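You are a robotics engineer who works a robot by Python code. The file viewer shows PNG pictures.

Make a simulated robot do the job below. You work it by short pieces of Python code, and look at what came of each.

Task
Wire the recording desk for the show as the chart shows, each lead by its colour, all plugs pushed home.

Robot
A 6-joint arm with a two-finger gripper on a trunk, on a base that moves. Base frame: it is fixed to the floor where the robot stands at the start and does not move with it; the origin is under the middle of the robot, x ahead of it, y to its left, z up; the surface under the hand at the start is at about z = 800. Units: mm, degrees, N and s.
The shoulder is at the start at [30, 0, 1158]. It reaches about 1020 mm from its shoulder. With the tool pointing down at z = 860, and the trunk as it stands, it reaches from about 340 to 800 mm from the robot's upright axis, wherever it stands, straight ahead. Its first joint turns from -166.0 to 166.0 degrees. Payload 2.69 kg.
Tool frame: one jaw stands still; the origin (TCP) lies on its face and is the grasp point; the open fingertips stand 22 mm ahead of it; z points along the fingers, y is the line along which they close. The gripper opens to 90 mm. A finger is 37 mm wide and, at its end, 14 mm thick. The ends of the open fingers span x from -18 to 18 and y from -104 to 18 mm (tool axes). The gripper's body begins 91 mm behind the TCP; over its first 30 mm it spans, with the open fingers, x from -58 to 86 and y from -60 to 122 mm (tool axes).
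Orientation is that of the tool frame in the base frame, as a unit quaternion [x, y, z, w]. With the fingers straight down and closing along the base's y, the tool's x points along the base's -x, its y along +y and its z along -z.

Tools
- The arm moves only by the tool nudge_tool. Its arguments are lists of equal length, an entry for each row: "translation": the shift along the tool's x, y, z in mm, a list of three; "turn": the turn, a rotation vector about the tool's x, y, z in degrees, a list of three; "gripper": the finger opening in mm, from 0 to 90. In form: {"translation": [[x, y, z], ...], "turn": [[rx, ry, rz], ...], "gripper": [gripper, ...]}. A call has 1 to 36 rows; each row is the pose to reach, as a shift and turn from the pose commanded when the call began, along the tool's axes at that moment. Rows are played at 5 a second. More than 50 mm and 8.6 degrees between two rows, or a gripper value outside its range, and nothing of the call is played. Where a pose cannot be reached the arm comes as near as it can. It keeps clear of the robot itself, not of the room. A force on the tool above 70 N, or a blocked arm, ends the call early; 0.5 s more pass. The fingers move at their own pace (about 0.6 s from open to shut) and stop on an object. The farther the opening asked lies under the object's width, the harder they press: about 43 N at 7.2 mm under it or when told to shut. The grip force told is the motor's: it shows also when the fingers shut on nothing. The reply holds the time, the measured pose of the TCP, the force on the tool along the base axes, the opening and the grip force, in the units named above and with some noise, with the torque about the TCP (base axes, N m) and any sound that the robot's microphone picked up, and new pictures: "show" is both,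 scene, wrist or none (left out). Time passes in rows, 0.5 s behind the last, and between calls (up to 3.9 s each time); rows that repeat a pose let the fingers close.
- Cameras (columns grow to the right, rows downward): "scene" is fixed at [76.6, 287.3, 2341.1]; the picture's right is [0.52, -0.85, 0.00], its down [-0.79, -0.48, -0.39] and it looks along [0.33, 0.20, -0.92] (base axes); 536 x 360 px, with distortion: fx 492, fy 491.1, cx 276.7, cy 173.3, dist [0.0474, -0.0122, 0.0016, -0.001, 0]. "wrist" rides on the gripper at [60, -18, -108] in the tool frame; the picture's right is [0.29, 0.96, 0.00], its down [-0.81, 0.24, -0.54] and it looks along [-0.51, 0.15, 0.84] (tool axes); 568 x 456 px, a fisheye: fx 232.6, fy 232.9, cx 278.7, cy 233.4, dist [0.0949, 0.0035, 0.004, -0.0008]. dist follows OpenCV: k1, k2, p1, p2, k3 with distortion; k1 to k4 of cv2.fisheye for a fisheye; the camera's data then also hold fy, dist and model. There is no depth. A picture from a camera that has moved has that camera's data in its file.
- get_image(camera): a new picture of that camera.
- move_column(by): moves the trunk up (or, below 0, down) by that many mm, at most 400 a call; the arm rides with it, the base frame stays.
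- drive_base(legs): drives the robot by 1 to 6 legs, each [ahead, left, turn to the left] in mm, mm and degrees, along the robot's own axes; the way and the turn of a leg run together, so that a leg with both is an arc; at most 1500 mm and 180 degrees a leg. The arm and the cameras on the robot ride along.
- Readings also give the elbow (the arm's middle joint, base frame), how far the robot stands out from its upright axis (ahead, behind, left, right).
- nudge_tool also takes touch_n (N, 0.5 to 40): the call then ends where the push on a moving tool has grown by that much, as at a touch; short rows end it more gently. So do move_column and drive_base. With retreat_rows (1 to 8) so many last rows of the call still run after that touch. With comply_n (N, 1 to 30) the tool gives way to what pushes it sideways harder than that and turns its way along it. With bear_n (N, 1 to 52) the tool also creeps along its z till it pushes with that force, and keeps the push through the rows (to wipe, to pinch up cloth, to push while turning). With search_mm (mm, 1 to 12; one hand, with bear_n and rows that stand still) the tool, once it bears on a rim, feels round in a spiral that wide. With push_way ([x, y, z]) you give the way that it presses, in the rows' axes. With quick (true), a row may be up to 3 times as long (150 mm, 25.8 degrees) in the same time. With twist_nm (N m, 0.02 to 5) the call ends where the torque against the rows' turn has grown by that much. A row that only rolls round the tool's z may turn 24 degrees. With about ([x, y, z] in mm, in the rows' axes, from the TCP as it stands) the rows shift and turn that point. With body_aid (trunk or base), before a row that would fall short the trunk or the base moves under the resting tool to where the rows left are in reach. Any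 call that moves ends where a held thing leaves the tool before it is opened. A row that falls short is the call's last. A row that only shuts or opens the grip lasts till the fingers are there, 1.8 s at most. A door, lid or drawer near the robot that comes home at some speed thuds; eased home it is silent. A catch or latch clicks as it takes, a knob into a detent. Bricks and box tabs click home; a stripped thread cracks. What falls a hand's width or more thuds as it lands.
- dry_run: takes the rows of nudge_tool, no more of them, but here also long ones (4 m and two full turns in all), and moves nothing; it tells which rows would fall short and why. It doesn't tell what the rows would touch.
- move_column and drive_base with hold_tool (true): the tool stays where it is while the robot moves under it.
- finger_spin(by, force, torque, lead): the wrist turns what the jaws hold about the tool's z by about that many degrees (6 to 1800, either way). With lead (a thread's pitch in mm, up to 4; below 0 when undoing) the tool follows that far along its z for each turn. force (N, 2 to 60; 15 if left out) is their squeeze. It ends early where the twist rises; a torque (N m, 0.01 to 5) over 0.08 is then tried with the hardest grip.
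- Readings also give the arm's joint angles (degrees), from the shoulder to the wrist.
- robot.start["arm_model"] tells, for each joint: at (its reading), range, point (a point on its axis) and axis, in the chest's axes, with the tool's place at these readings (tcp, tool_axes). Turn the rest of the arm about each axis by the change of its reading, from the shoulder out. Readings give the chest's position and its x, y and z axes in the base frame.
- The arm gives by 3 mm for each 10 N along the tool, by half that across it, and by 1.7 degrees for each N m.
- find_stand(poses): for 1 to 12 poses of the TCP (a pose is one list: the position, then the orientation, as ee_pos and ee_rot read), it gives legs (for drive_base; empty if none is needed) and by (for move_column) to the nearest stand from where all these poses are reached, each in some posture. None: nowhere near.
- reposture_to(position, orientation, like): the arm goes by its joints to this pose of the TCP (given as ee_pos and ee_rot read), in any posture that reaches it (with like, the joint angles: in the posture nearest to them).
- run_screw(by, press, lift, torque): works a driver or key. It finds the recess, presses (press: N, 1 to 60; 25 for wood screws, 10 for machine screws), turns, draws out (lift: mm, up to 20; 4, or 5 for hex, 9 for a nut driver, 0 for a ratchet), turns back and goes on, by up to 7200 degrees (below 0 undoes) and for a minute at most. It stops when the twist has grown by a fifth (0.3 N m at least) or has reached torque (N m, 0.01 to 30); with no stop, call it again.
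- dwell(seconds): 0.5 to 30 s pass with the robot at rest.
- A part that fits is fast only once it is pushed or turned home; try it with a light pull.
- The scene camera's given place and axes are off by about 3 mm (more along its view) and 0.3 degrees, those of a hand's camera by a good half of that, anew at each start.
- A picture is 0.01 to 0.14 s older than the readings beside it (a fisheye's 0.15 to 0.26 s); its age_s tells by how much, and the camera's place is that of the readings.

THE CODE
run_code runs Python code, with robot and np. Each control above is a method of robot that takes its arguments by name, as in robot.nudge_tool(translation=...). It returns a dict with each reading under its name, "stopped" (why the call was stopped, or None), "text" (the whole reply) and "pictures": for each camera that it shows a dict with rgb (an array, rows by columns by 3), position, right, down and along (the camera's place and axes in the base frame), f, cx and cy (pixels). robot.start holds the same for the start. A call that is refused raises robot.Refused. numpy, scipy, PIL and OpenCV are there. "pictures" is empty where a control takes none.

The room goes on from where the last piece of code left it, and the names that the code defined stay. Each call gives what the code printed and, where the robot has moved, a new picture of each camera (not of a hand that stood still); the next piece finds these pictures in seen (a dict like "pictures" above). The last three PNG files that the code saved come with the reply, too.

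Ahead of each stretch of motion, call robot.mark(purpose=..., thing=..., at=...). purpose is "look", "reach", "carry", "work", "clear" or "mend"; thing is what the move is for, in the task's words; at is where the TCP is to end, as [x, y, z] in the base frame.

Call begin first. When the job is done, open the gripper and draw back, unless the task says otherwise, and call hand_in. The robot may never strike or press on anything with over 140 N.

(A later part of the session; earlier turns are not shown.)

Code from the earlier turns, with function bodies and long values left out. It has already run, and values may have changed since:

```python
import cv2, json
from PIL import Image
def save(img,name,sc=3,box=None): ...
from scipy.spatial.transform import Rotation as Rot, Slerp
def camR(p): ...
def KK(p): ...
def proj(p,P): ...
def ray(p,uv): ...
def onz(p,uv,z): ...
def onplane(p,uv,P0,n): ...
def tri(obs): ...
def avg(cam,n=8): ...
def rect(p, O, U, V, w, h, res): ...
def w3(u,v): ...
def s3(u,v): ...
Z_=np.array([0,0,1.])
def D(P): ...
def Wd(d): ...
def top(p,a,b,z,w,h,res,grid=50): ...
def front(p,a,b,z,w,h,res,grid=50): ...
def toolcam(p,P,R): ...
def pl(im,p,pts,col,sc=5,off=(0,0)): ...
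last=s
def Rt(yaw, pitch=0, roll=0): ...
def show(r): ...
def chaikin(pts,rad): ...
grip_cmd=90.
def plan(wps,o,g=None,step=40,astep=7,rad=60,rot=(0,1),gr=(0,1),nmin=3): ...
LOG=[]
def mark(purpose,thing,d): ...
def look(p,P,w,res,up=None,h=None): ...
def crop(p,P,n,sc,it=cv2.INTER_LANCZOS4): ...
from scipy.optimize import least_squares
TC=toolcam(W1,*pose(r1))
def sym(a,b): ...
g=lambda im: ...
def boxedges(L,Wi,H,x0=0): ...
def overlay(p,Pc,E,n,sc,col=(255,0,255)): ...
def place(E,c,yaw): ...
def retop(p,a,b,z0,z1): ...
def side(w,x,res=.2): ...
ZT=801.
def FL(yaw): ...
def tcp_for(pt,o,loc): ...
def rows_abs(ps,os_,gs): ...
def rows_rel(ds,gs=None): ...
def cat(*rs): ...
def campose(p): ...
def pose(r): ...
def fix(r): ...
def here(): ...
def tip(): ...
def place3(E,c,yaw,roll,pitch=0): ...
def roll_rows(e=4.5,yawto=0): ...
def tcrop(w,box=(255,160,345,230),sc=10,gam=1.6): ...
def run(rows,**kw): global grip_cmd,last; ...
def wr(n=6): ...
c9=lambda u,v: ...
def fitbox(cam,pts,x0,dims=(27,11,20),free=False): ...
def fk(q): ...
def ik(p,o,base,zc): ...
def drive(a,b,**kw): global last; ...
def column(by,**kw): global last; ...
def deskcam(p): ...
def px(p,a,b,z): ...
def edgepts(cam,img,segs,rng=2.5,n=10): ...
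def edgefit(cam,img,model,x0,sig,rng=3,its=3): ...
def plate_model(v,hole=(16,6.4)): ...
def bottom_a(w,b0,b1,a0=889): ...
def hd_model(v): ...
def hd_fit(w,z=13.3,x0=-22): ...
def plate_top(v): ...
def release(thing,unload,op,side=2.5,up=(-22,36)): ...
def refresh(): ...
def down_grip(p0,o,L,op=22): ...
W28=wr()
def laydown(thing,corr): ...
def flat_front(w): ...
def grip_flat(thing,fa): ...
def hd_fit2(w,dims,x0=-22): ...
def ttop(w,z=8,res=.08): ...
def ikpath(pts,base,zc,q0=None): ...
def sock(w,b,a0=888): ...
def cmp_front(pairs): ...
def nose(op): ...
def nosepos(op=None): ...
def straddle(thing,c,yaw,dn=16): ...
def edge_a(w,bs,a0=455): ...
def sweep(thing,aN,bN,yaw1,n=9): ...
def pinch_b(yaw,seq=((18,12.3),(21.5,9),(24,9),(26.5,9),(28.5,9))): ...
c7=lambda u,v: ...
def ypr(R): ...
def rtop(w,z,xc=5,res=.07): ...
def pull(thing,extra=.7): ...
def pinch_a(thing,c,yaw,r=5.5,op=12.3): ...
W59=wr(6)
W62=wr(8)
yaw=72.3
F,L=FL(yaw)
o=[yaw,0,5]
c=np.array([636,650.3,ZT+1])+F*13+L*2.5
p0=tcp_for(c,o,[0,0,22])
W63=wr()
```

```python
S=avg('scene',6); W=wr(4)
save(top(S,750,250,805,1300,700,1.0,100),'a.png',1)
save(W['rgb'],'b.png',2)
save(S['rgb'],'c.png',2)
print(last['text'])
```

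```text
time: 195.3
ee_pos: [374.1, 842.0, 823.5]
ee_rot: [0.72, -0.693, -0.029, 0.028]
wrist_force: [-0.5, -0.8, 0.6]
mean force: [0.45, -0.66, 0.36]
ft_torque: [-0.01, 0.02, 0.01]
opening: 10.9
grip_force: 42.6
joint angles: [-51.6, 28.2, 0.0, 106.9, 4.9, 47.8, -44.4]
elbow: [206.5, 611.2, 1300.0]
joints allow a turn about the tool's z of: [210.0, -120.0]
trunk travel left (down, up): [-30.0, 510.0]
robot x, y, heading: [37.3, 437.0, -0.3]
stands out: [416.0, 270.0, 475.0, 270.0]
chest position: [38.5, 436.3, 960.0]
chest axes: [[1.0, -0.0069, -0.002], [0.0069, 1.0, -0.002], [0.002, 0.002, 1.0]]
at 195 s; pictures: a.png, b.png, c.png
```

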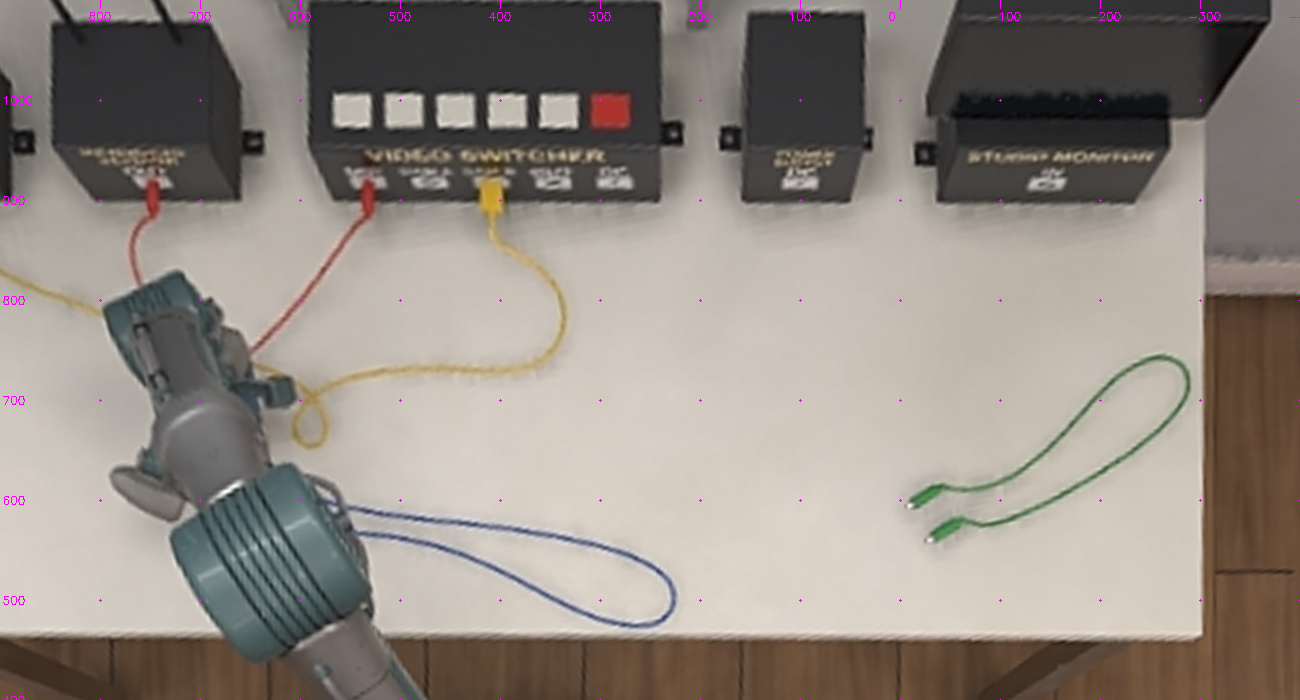

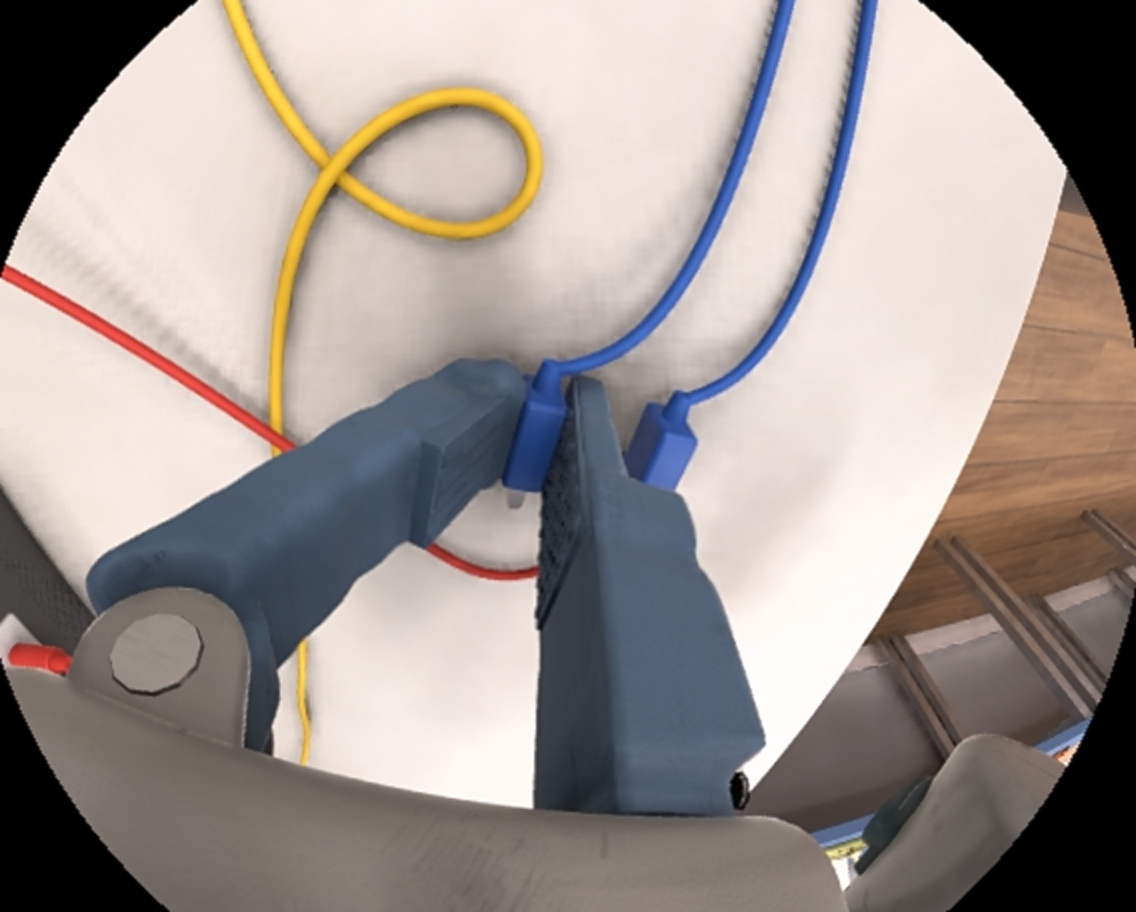

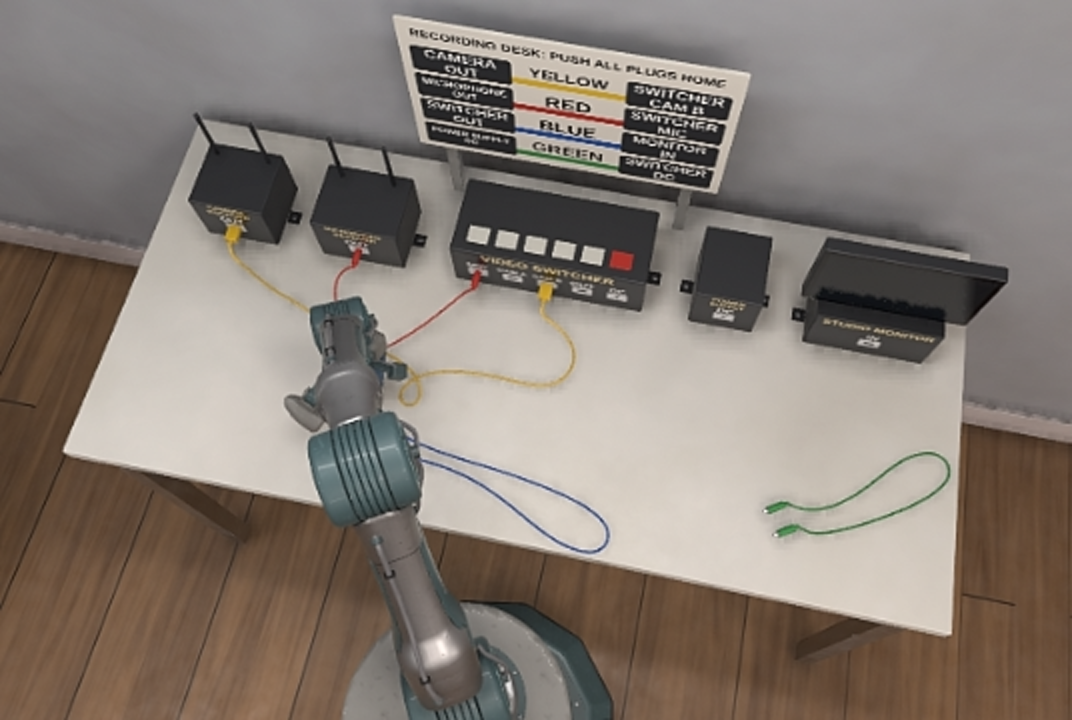

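```python
print(ik([800,470,990],[0,0,2],(184.5,397.6),960), ik([902,141,932],[0,0,2],(182,190),960), ik([865,-128,858],[0,0,2],(182,190),960))
mark('carry','blue plug',[902,141.3,932.4])
h=here()
run(plan([h+[2,0,55],[725,625,965],[800,470,990]],[0,0,2],0,step=35,rad=45,rot=(.12,.95)))
drive(182,190)
W=wr(4); S=avg('scene',4)
save(top(S,750,250,805,1300,700,1.0,100),'a.png',1)
save(g(top(W,900,150,911,240,160,.25,10)),'b.png',1)
```

```text
(array([-27.,  28.,  79.,   2.,  73.,   7.]), np.float64(0.0)) (array([-16.,  47.,  56.,   2.,  78.,  -4.]), np.float64(0.0)) (array([  5.,  56.,  50.,   2.,  76., -26.]), np.float64(0.0))
  resid [ 1.7 -1.4  0.2] [ 0.2 -0.9  0.2]
t 198.9 desk [800.3 469.6 990.1] ypr [0.02 0.12 1.96] F [ 0.9  0.4 -0.8] T [-0.02  0.05  0.01] open 10.9 43.1 stop None J [-27.6, 27.3, 0.0, 79.8, 2.1, 72.7, 6.6]
    ["joints allow a turn about the tool's z of: [160.0, -170.0]"]
t 200.7 desk [797.1 260.7 990.4] ypr [0.07 0.1  1.86] F [-0.5  0.3 -0.2] T [-0.01  0.    0.  ] open 10.9 42.9 stop None J [-27.8, 27.3, 0.0, 79.8, 2.0, 72.6, 6.7]
base [177.19796586 188.03460026   0.        ] [102.2, 237.3, -0.2]
at 201 s; pictures: scene, wrist, a.png, b.png
```

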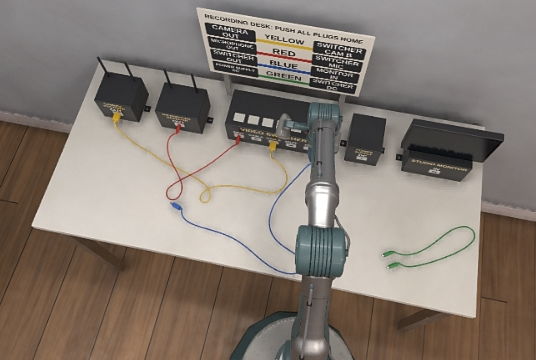

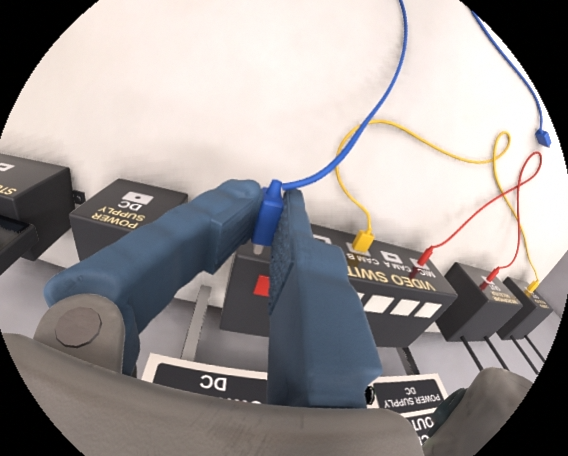

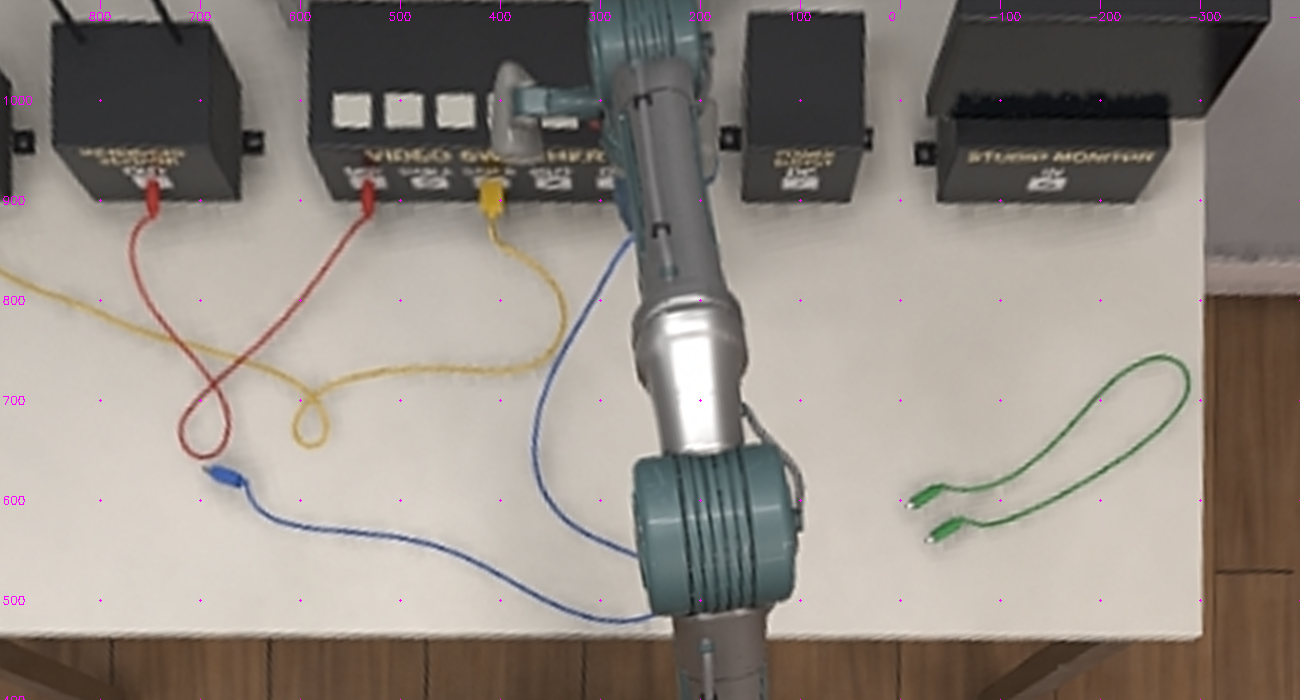

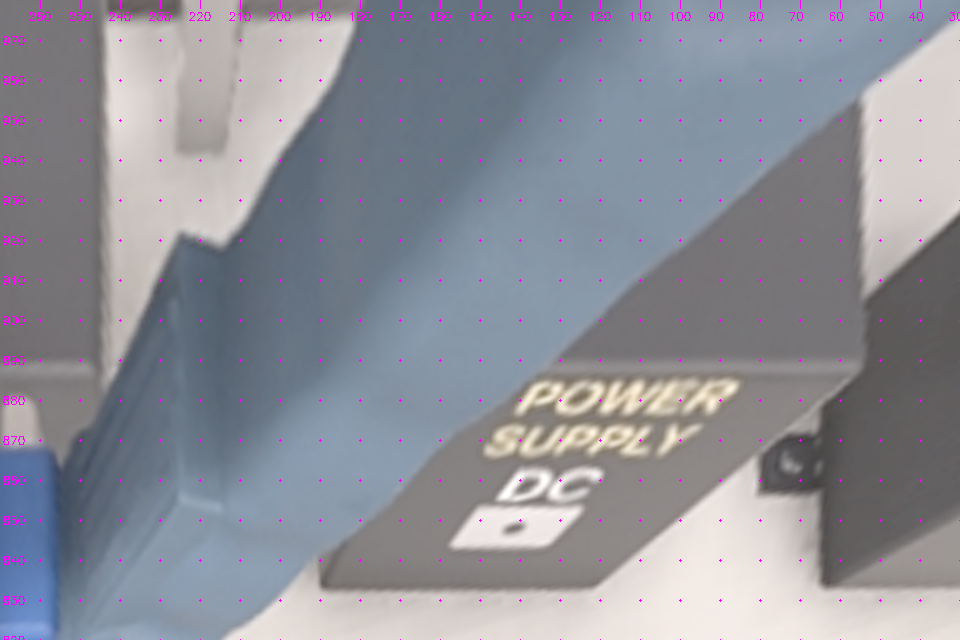

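```python
run(plan([[899,146,990],[901,141.5,938]],[0,0,2],0,step=35,rad=45))
W=wr(6); S=avg('scene',4)
save(g(top(W,900,150,911,120,100,.125,10)),'a.png',1)
save(g(top(W,905,141,934.5,50,70,.1,5)),'b.png',1)
save(top(S,750,250,805,1300,700,1.0,100),'c.png',1)
```

```text
resid [-0.7 -0.5 -0.7] [-0.8  0.5 -0.7]
t 202.9 desk [900.7 141.5 937.8] ypr [0.01 0.06 2.02] F [ 0.2 -0.4 -0.7] T [-0.02  0.01  0.01] open 10.9 42.9 stop None J [-16.8, 45.1, 0.0, 57.2, 2.0, 77.8, -4.1]
    ["joints allow a turn about the tool's z of: [170.0, -160.0]"]
at 203 s; pictures: scene, wrist, a.png, b.png, c.png
```

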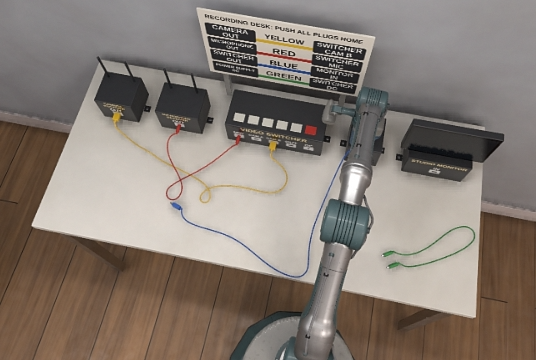

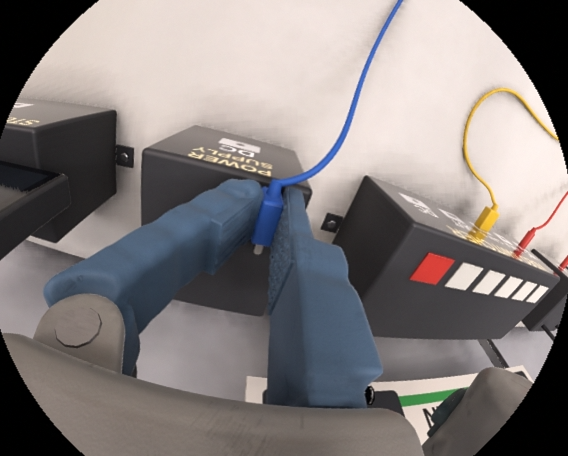

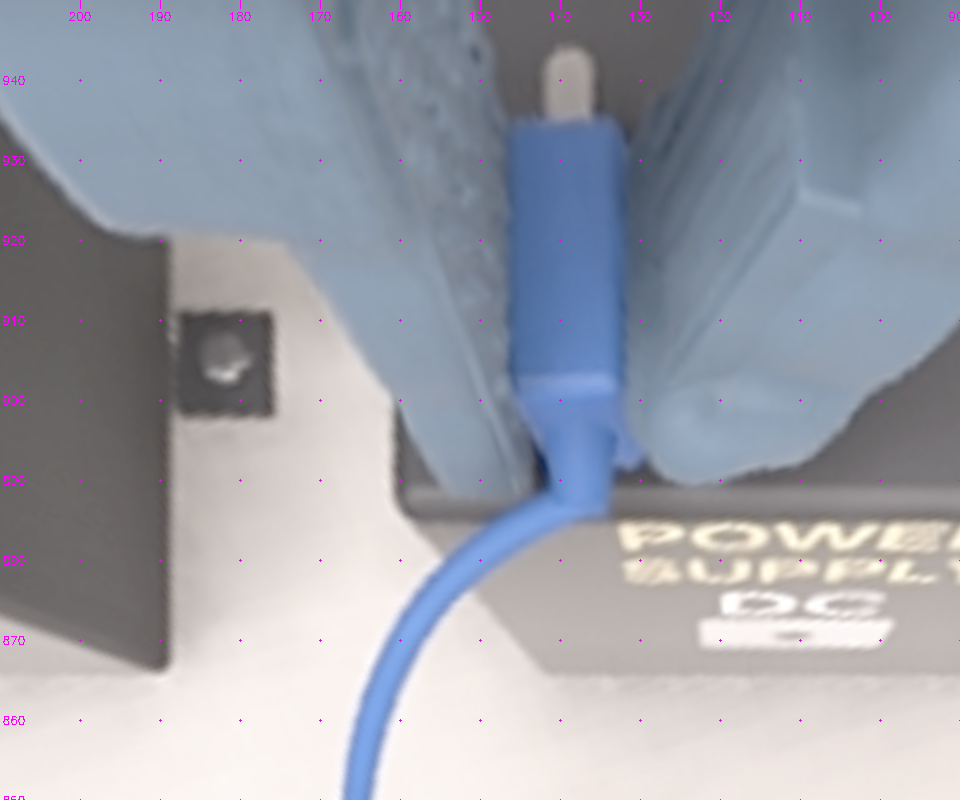

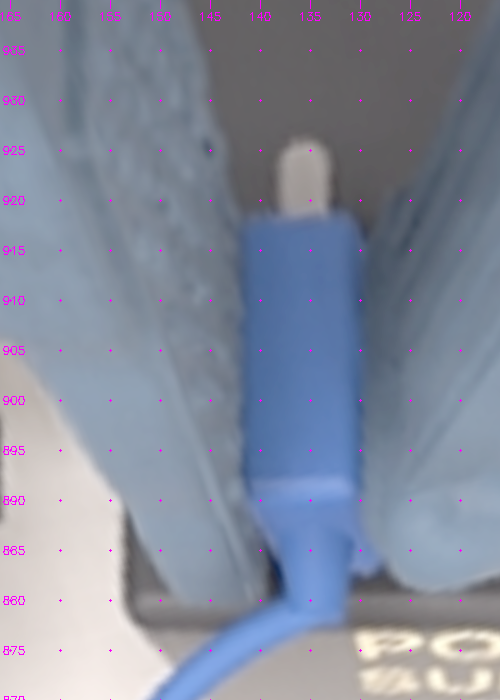

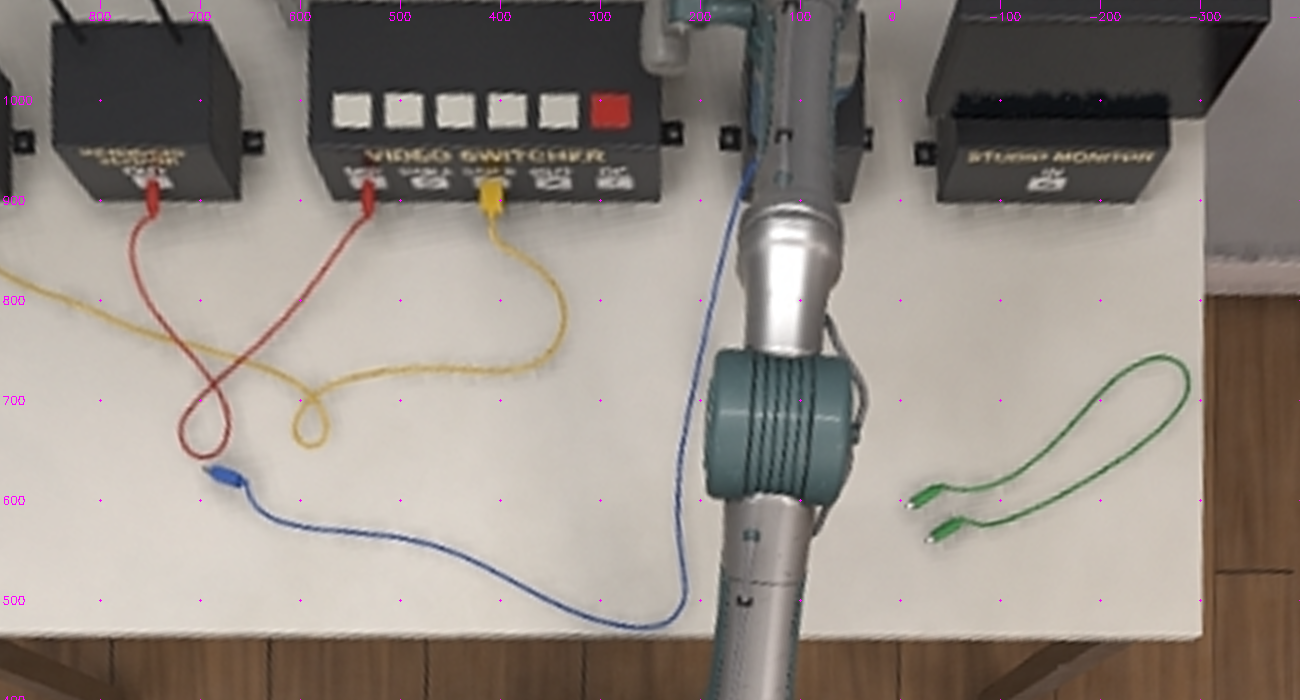

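```python
run(rows_rel([[min(h,3)/3*.8,0,-h] for h in np.arange(1,10.1,.7)]),touch_n=2)
h=here(); print(h)
assert last['stopped'] and 930.5<h[2]<934.5
laydown('blue plug',(0,0))
W=wr(4)
save(g(top(W,905,150,921.5,70,80,.1,5)),'a.png',1)
```

```text
t 205.1 desk [901.8 140.8 933.2] ypr [0.09 0.16 2.02] F [-0.5  0.4  1.1] T [-0.02  0.06  0.  ] open 10.9 43.1 stop stopped in row 9: the force on the tool changed by as much as was asked; the commanded pose now lies on the row's line, as far along as the tool got J [-16.8, 45.7, 0.0, 56.7, 2.0, 77.7, -4.1]
    ["joints allow a turn about the tool's z of: [170.0, -160.0]", "stopped in row 9: the force on the tool changed by as much as was asked; the commanded pose now lies on the row's line, as far along as the tool got"]
[901.79354562 140.76632771 933.15852848]
  resid [0.1 1.7 1. ] [-0.3  1.2  0.3]
t 207.8 desk [901.7 164.8 931.9] ypr [0.06 0.16 2.  ] F [-0.1  0.6  0.5] T [-0.06 -0.01  0.02] open 31.5 0.0 stop None J [-18.8, 45.4, 0.0, 57.3, 1.9, 77.2, -2.1]
    ["joints allow a turn about the tool's z of: [170.0, -170.0]"]
at 208 s; pictures: scene, wrist, a.png
```

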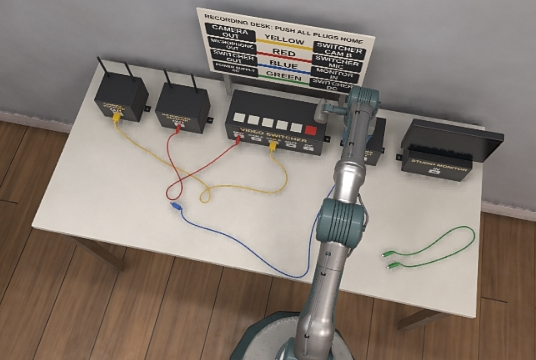

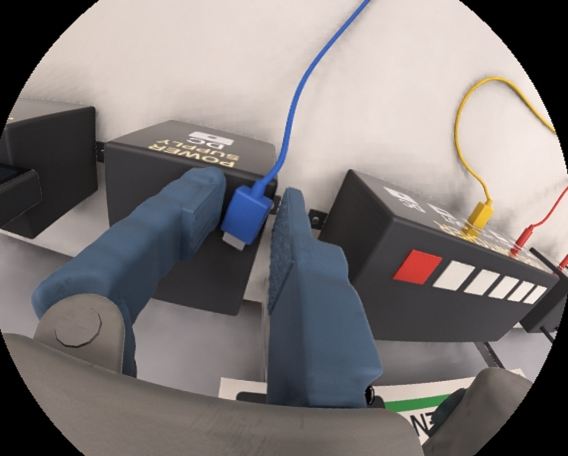

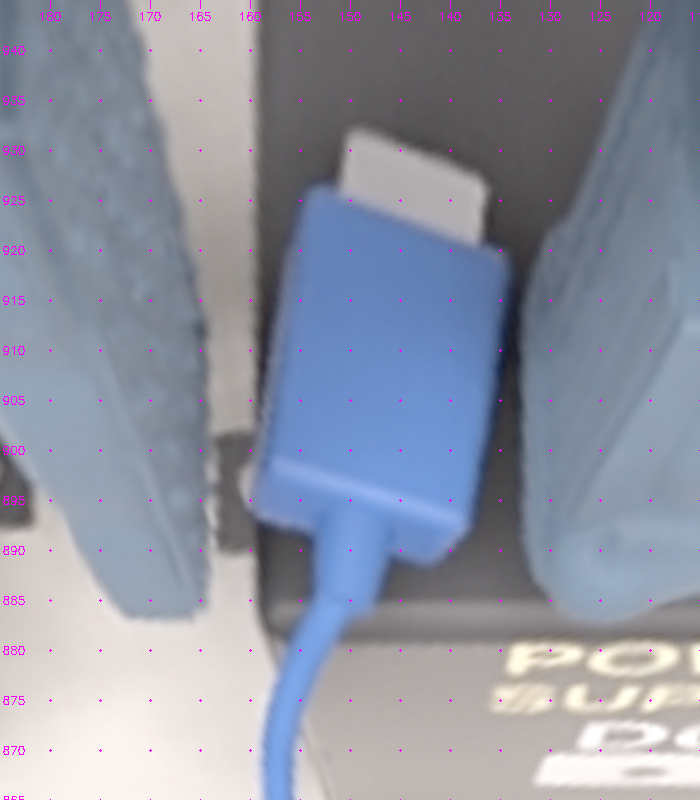

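```python
W=wr(6)
save(g(top(W,905,150,921.5,70,80,.1,5)),'a.png',1)
save(g(W['rgb']),'b.png',6,(190,140,330,280))
```

```text
at 208 s; pictures: a.png, b.png
```

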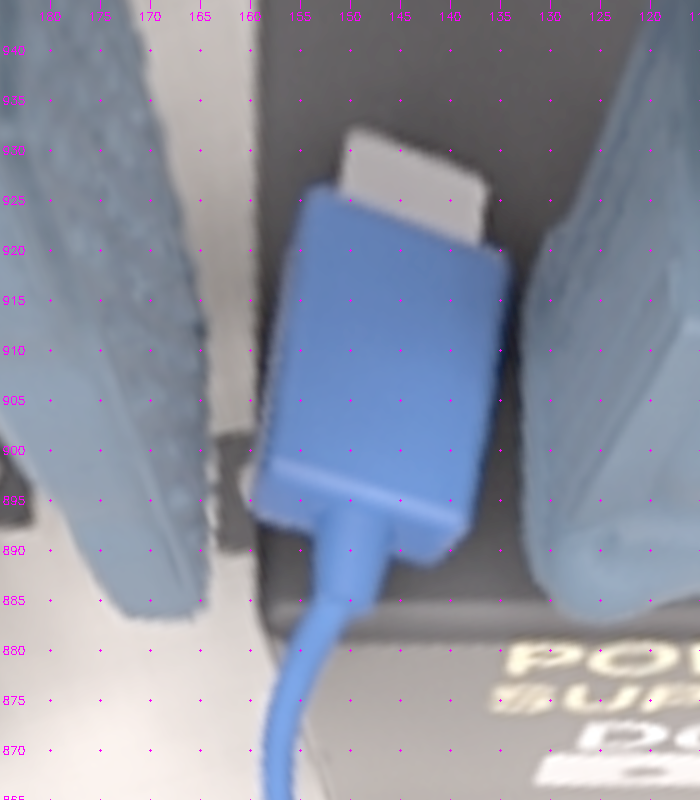

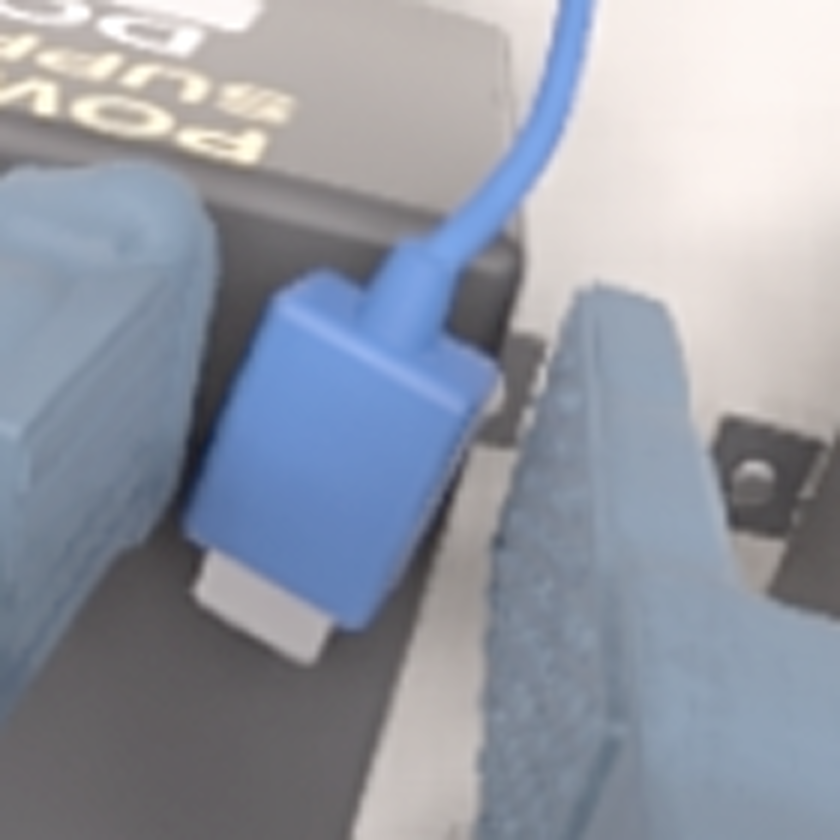

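```python
cam=deskcam(W)
pix=np.array([[183,533],[365,632],[275,298],[465,408],[322,268],[503,367],[190,598],[316,667]])/6+[190,140]-.5+0*1/12
# model: x forward, y left, z up; origin at body centre
Lb,Wb,Tb=28.8,20.5,11
M=np.array([[Lb/2-.3,-Wb/2+.3,Tb/2-.3],[Lb/2-.3,Wb/2-.3,Tb/2-.3],[-Lb/2+.4,-Wb/2+.3,Tb/2-.4],[-Lb/2+.4,Wb/2-.4,Tb/2-.4],[-Lb/2+.3,-Wb/2+.3,-Tb/2+.3],[-Lb/2+.3,Wb/2-.3,-Tb/2+.3],[Lb/2+9,-7.2,2],[Lb/2+9,7.2,2]])
def mod(v): return M@Rot.from_euler('ZYX',v[3:6],degrees=True).as_matrix().T+v[:3]
r=least_squares(lambda v:(proj(cam,mod(v))-pix).ravel(),[905,148,918,-8,0,15]); print(r.x.round(1),r.fun.round(1)); print(mod(r.x).round(1))
C8=np.array([[x*Lb/2,y*Wb/2,z*Tb/2] for x in(1,-1) for y in(1,-1) for z in(1,-1)])
print((C8@Rot.from_euler('ZYX',r.x[3:6],degrees=True).as_matrix().T+r.x[:3]).round(1)); print(nosepos(),tip())
```

```text
[906.7 147.3 920.7  -8.1   4.1  16.3] [ 0.3  0.3 -1.3  0.2  0.1  0.3  0.7 -0.1 -0.3 -0.5 -0.2 -0.2  1.   0.2 -0.3 -0.1]
[[919.2 134.4 921.9]
 [922.3 153.2 927.5]
 [891.5 138.3 923.8]
 [894.6 157.1 929.3]
 [891.1 141.3 913.9]
 [894.2 160.2 919.5]
 [928.8 136.6 918.9]
 [931.  150.2 923. ]]
[[922.7 153.4 927.8]
 [922.4 156.5 917.3]
 [919.5 134.  922.1]
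 [919.2 137.1 911.5]
 [894.2 157.4 929.9]
 [893.9 160.6 919.3]
 [891.1 138.  924.1]
 [890.7 141.2 913.6]]
[901.7574839  125.12203    920.37079442] [901.68435436 165.53848193 909.8988816 ]
at 208 s; pictures: none, as the robot has not moved
```

```python
save(g(W['rgb']),'a.png',5,(0,70,160,290))
S=avg('scene',10)
save(g(S['rgb']),'b.png',7,(385,105,515,195))
Wp=LOG[-3]; print(Wp['pictures'].keys())
```

```text
dict_keys([])
at 208 s; pictures: a.png, b.png
```

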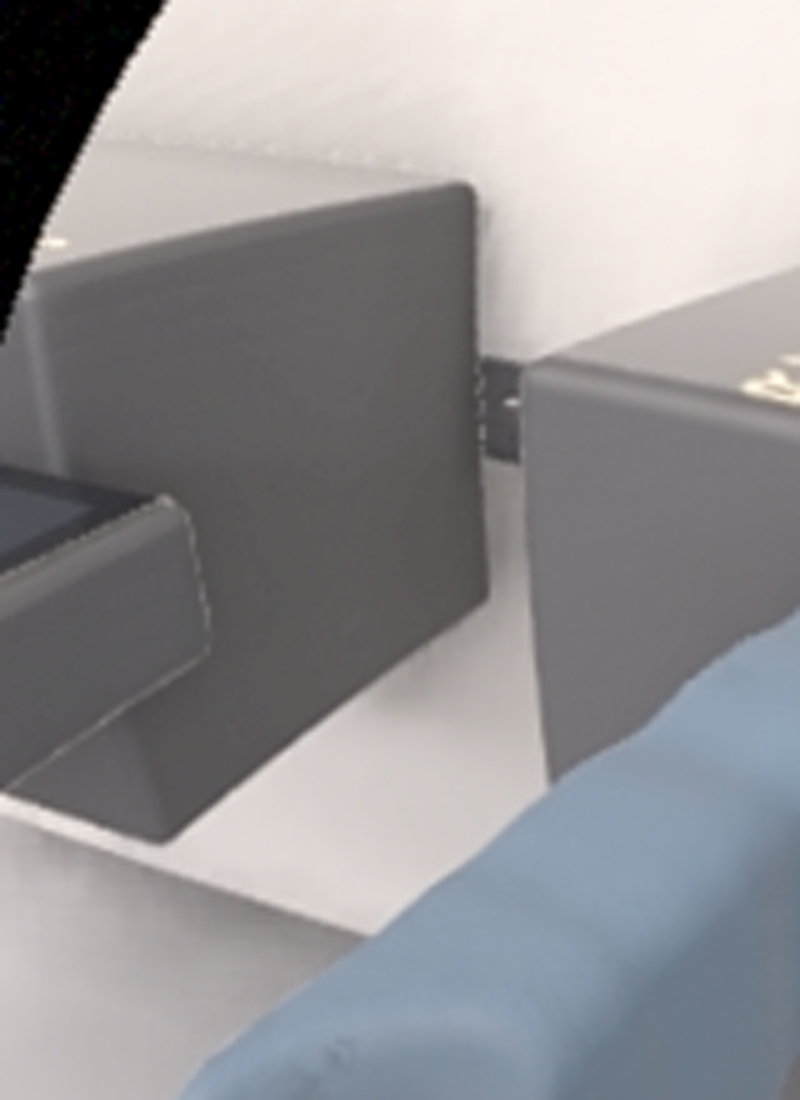

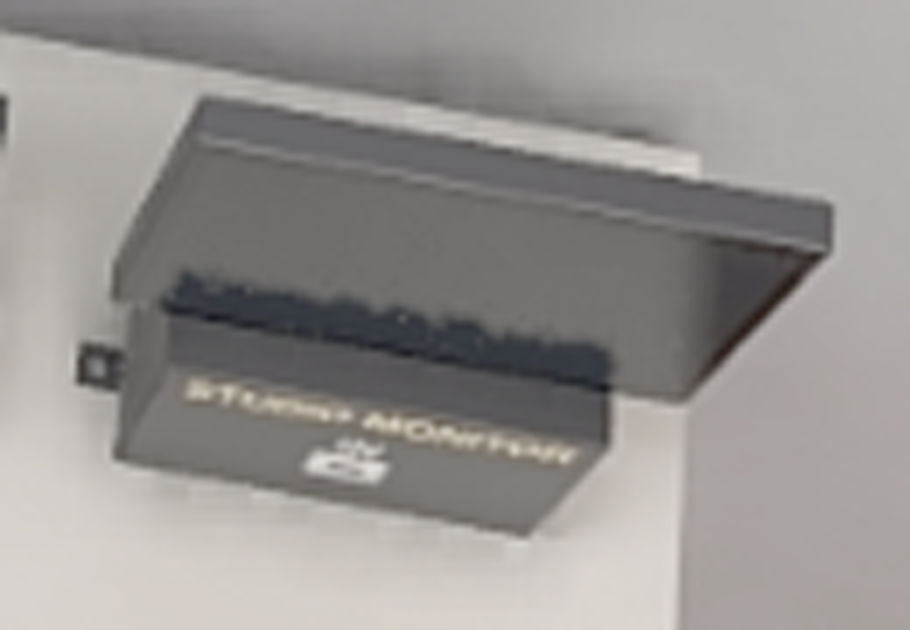

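```python
def wp(x,y): return np.array([x,y])/5+[0,70]-.5
def sp(x,y): return np.array([x,y])/7+[385,105]-.5
for n,q,z in[('screen front corner',(165,497),910.5),('screen rear',(208,652),910.5),('box top front',(28,280),910.5),('box top rear',(165,842),910.5),('box bottom front',(470,183),801),('box bottom rear',(487,595),801),('screen bottom edge',(0,466),910.5)]:
    print(n,D(onz(W,wp(*q),z)).round(1))
c=D(onz(W,wp(165,497),910.5))
for q in[(0,578),(10,790)]:
    r_=D(ray(W,wp(*q))); p_=D(W['position']); print('edge',(p_+r_*(c[1]-p_[1])/r_[1]).round(1))
print([nose(o).round(1) for o in(32,28,25,21,19.6)])
```

```text
screen front corner [914.8 -12.6 910.5]
screen rear [939.4  -9.9 910.5]
box top front [886.  -35.8 910.5]
box top rear [982.  -33.7 910.5]
box bottom front [886.3 -38.7 801. ]
box bottom rear [983.7 -37.5 801. ]
screen bottom edge [915.9 -50.7 910.5]
edge [914.7 -12.6 939.7]
edge [941.7 -12.6 947.7]
[array([  0. , -40.5,  10.1]), array([  0. , -36.5,   9.9]), array([  0. , -33.4,   9.6]), array([  0. , -29.3,   9. ]), array([  0. , -27.8,   8.7])]
at 208 s; pictures: none, as the robot has not moved
```

```python
def flat_pose(an,zn,pitch,op,b=164.3):
    p=tcp_for(np.array([an,0,zn]),[0,pitch,2],nose(op)); p[1]=b; return p
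an=897.2
seq=[(900.4,920.6,-2.2,32),(898.6,920.6,-5,32),(an,920.4,-7,32),(an,919.9,-7,28.5),(an,919.4,-7,25)]
ps=[flat_pose(*s) for s in seq]; print(np.round(ps,1))
mark('reach','blue plug',flat_pose(an,919.2,-7,20))
run(rows_abs(ps,[[0,s[2],2] for s in seq],[s[3] for s in seq]),touch_n=4)
W=wr(6)
save(g(top(W,905,150,921.5,70,80,.1,5)),'a.png',1); print(nosepos())
```

```text
[[900.  164.3 932.1]
 [897.7 164.3 932.1]
 [896.  164.3 931.9]
 [896.  164.3 931. ]
 [896.  164.3 930. ]]
  resid [ 0.7 -0.4  0.2] [-0.6 -0.6  1.1]
t 209.8 desk [896.  164.1 930.3] ypr [ 0.03 -7.04  1.93] F [0.2 1.  0.3] T [0.04 0.01 0.  ] open 24.9 0.0 stop None J [-18.6, 39.2, 0.0, 69.2, 2.4, 64.5, -2.6]
    ["joints allow a turn about the tool's z of: [170.0, -170.0]"]
[897.22527291 131.18393898 919.66966187]
at 210 s; pictures: scene, wrist, a.png
```

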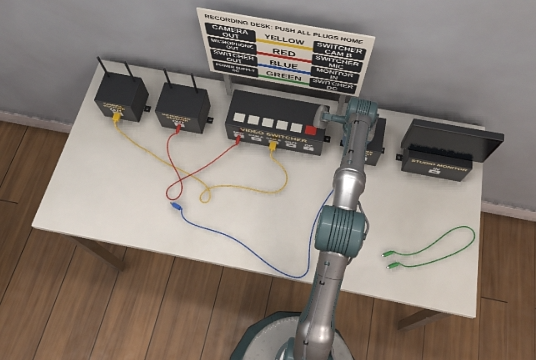

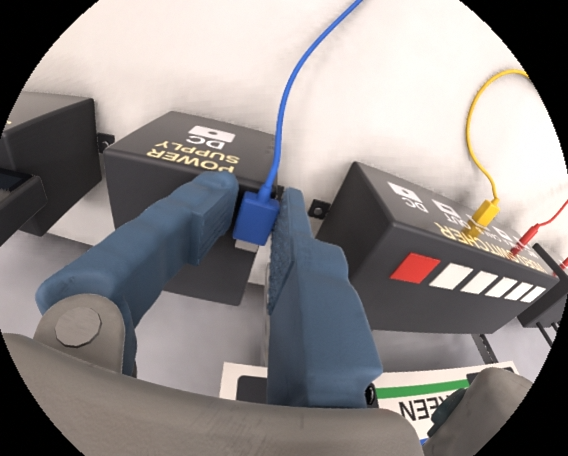

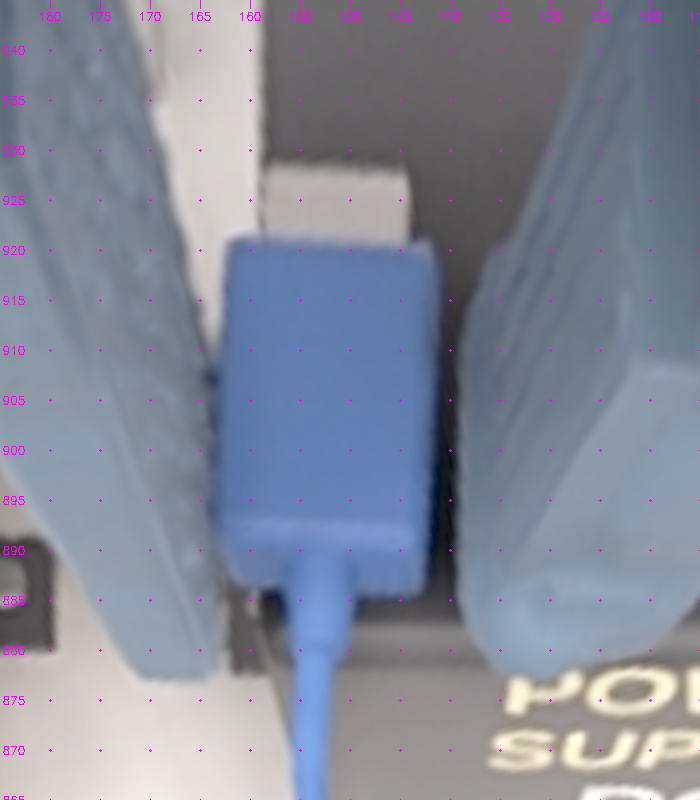

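```python
d=np.array([0,0,-.4])
run(rows_rel([d,d,d],[21.5,0,0]))
W=wr(8)
v,e=edgefit(TC,W['rgb'],hd_model,[-23,-10.3,17,0,7,2,28.8,20.5,9.0,14.7],[9,9,5,.3,20,20,.01,.01,.01,.01]); print(v.round(2),e)
save(np.hstack([g(top(W,905,150,921.5,70,80,.1,5)),g(ttop(W,9.5))]),'a.png',1)
P,R=pose(last); print(D(P+R@v[:3]))
```

```text
resid [ 0.1 -0.1 -0.3] [-1.9  0.  -1. ]
t 210.8 desk [895.7 164.1 929.6] ypr [ 0.02 -7.16  1.97] F [-1.   0.4  1.7] T [0.03 0.02 0.02] open 19.7 42.6 stop None J [-18.6, 39.0, 0.0, 69.8, 2.5, 63.9, -2.7]
    ['mean force: [-0.58, -0.51, 0.64]', "joints allow a turn about the tool's z of: [170.0, -170.0]"]
[-19.87  -9.56  14.96  -0.15  17.9    1.33  28.8   20.5    9.    14.7 ] 0.7412149372803402
[917.30500495 154.9901092  916.94781853]
at 211 s; pictures: scene, wrist, a.png
```

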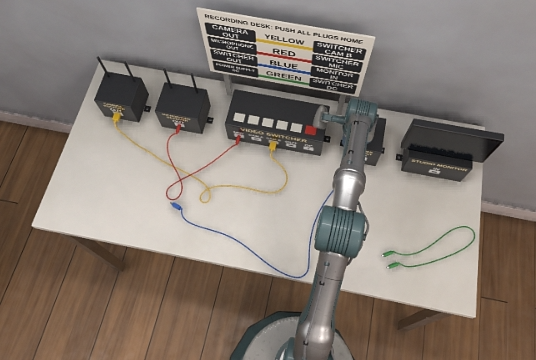

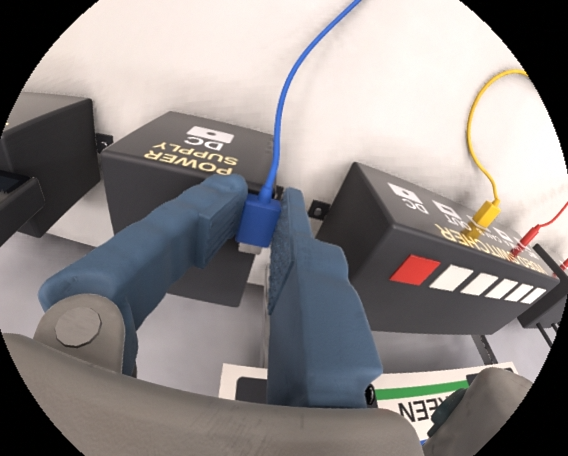

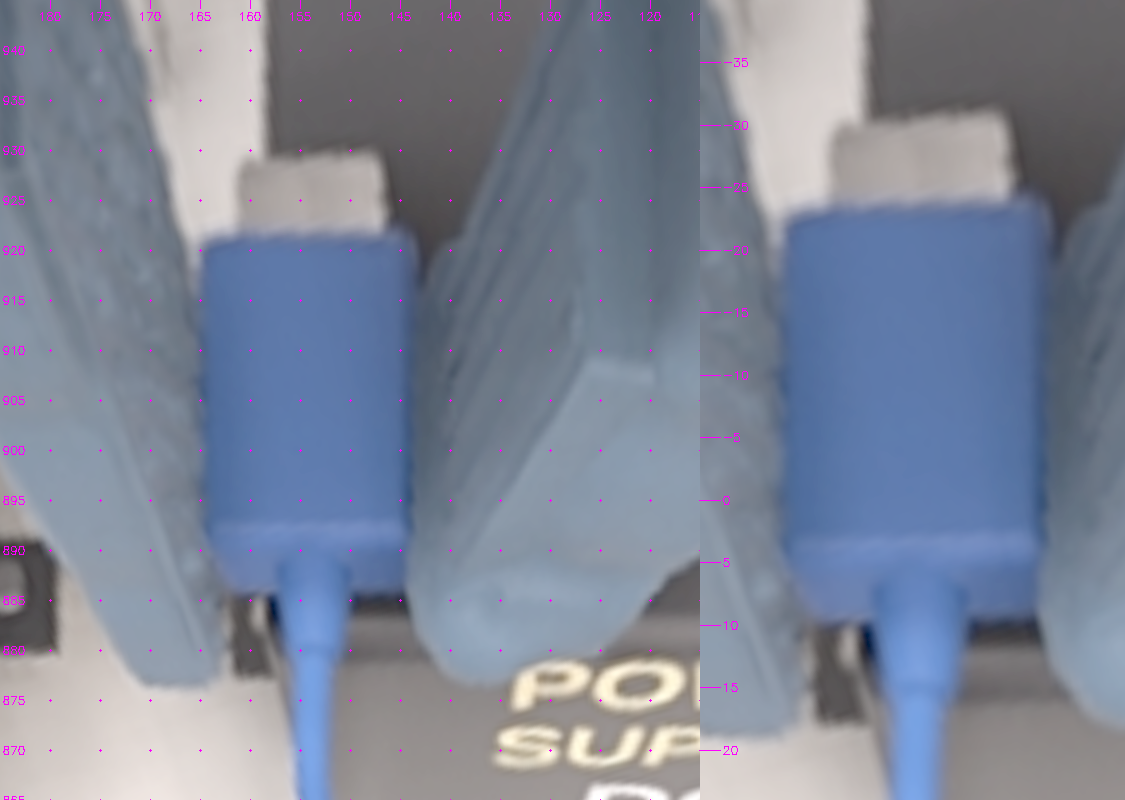

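```python
def ov(w,S,cam=TC,box=(225,175,300,270),sc=10):
    im=cv2.resize(g(w['rgb'])[box[1]:box[3],box[0]:box[2]],None,fx=sc,fy=sc,interpolation=cv2.INTER_CUBIC).copy()
    for s in S:
        q=((proj(cam,s)+.5-box[:2])*sc).round().astype(int); cv2.line(im,tuple(q[0]),tuple(q[1]),(255,0,0),1)
    return im
v0=np.array([-23.8,-10.25,16.3,0,7,3,28.8,20.5,9.0,14.7])
v1,e=edgefit(TC,W['rgb'],hd_model,v0,[9,9,5,.3,20,20,.01,.01,.01,.01],rng=1.5); print(v1.round(2),e)
save(np.hstack([ov(W,hd_model(v0)),ov(W,hd_model(v1))]),'a.png',1)
```

```text
[-22.98 -10.4   13.13   1.34  -0.64   5.89  28.8   20.5    9.    14.7 ] 0.30008538007521474
at 211 s; pictures: a.png
```

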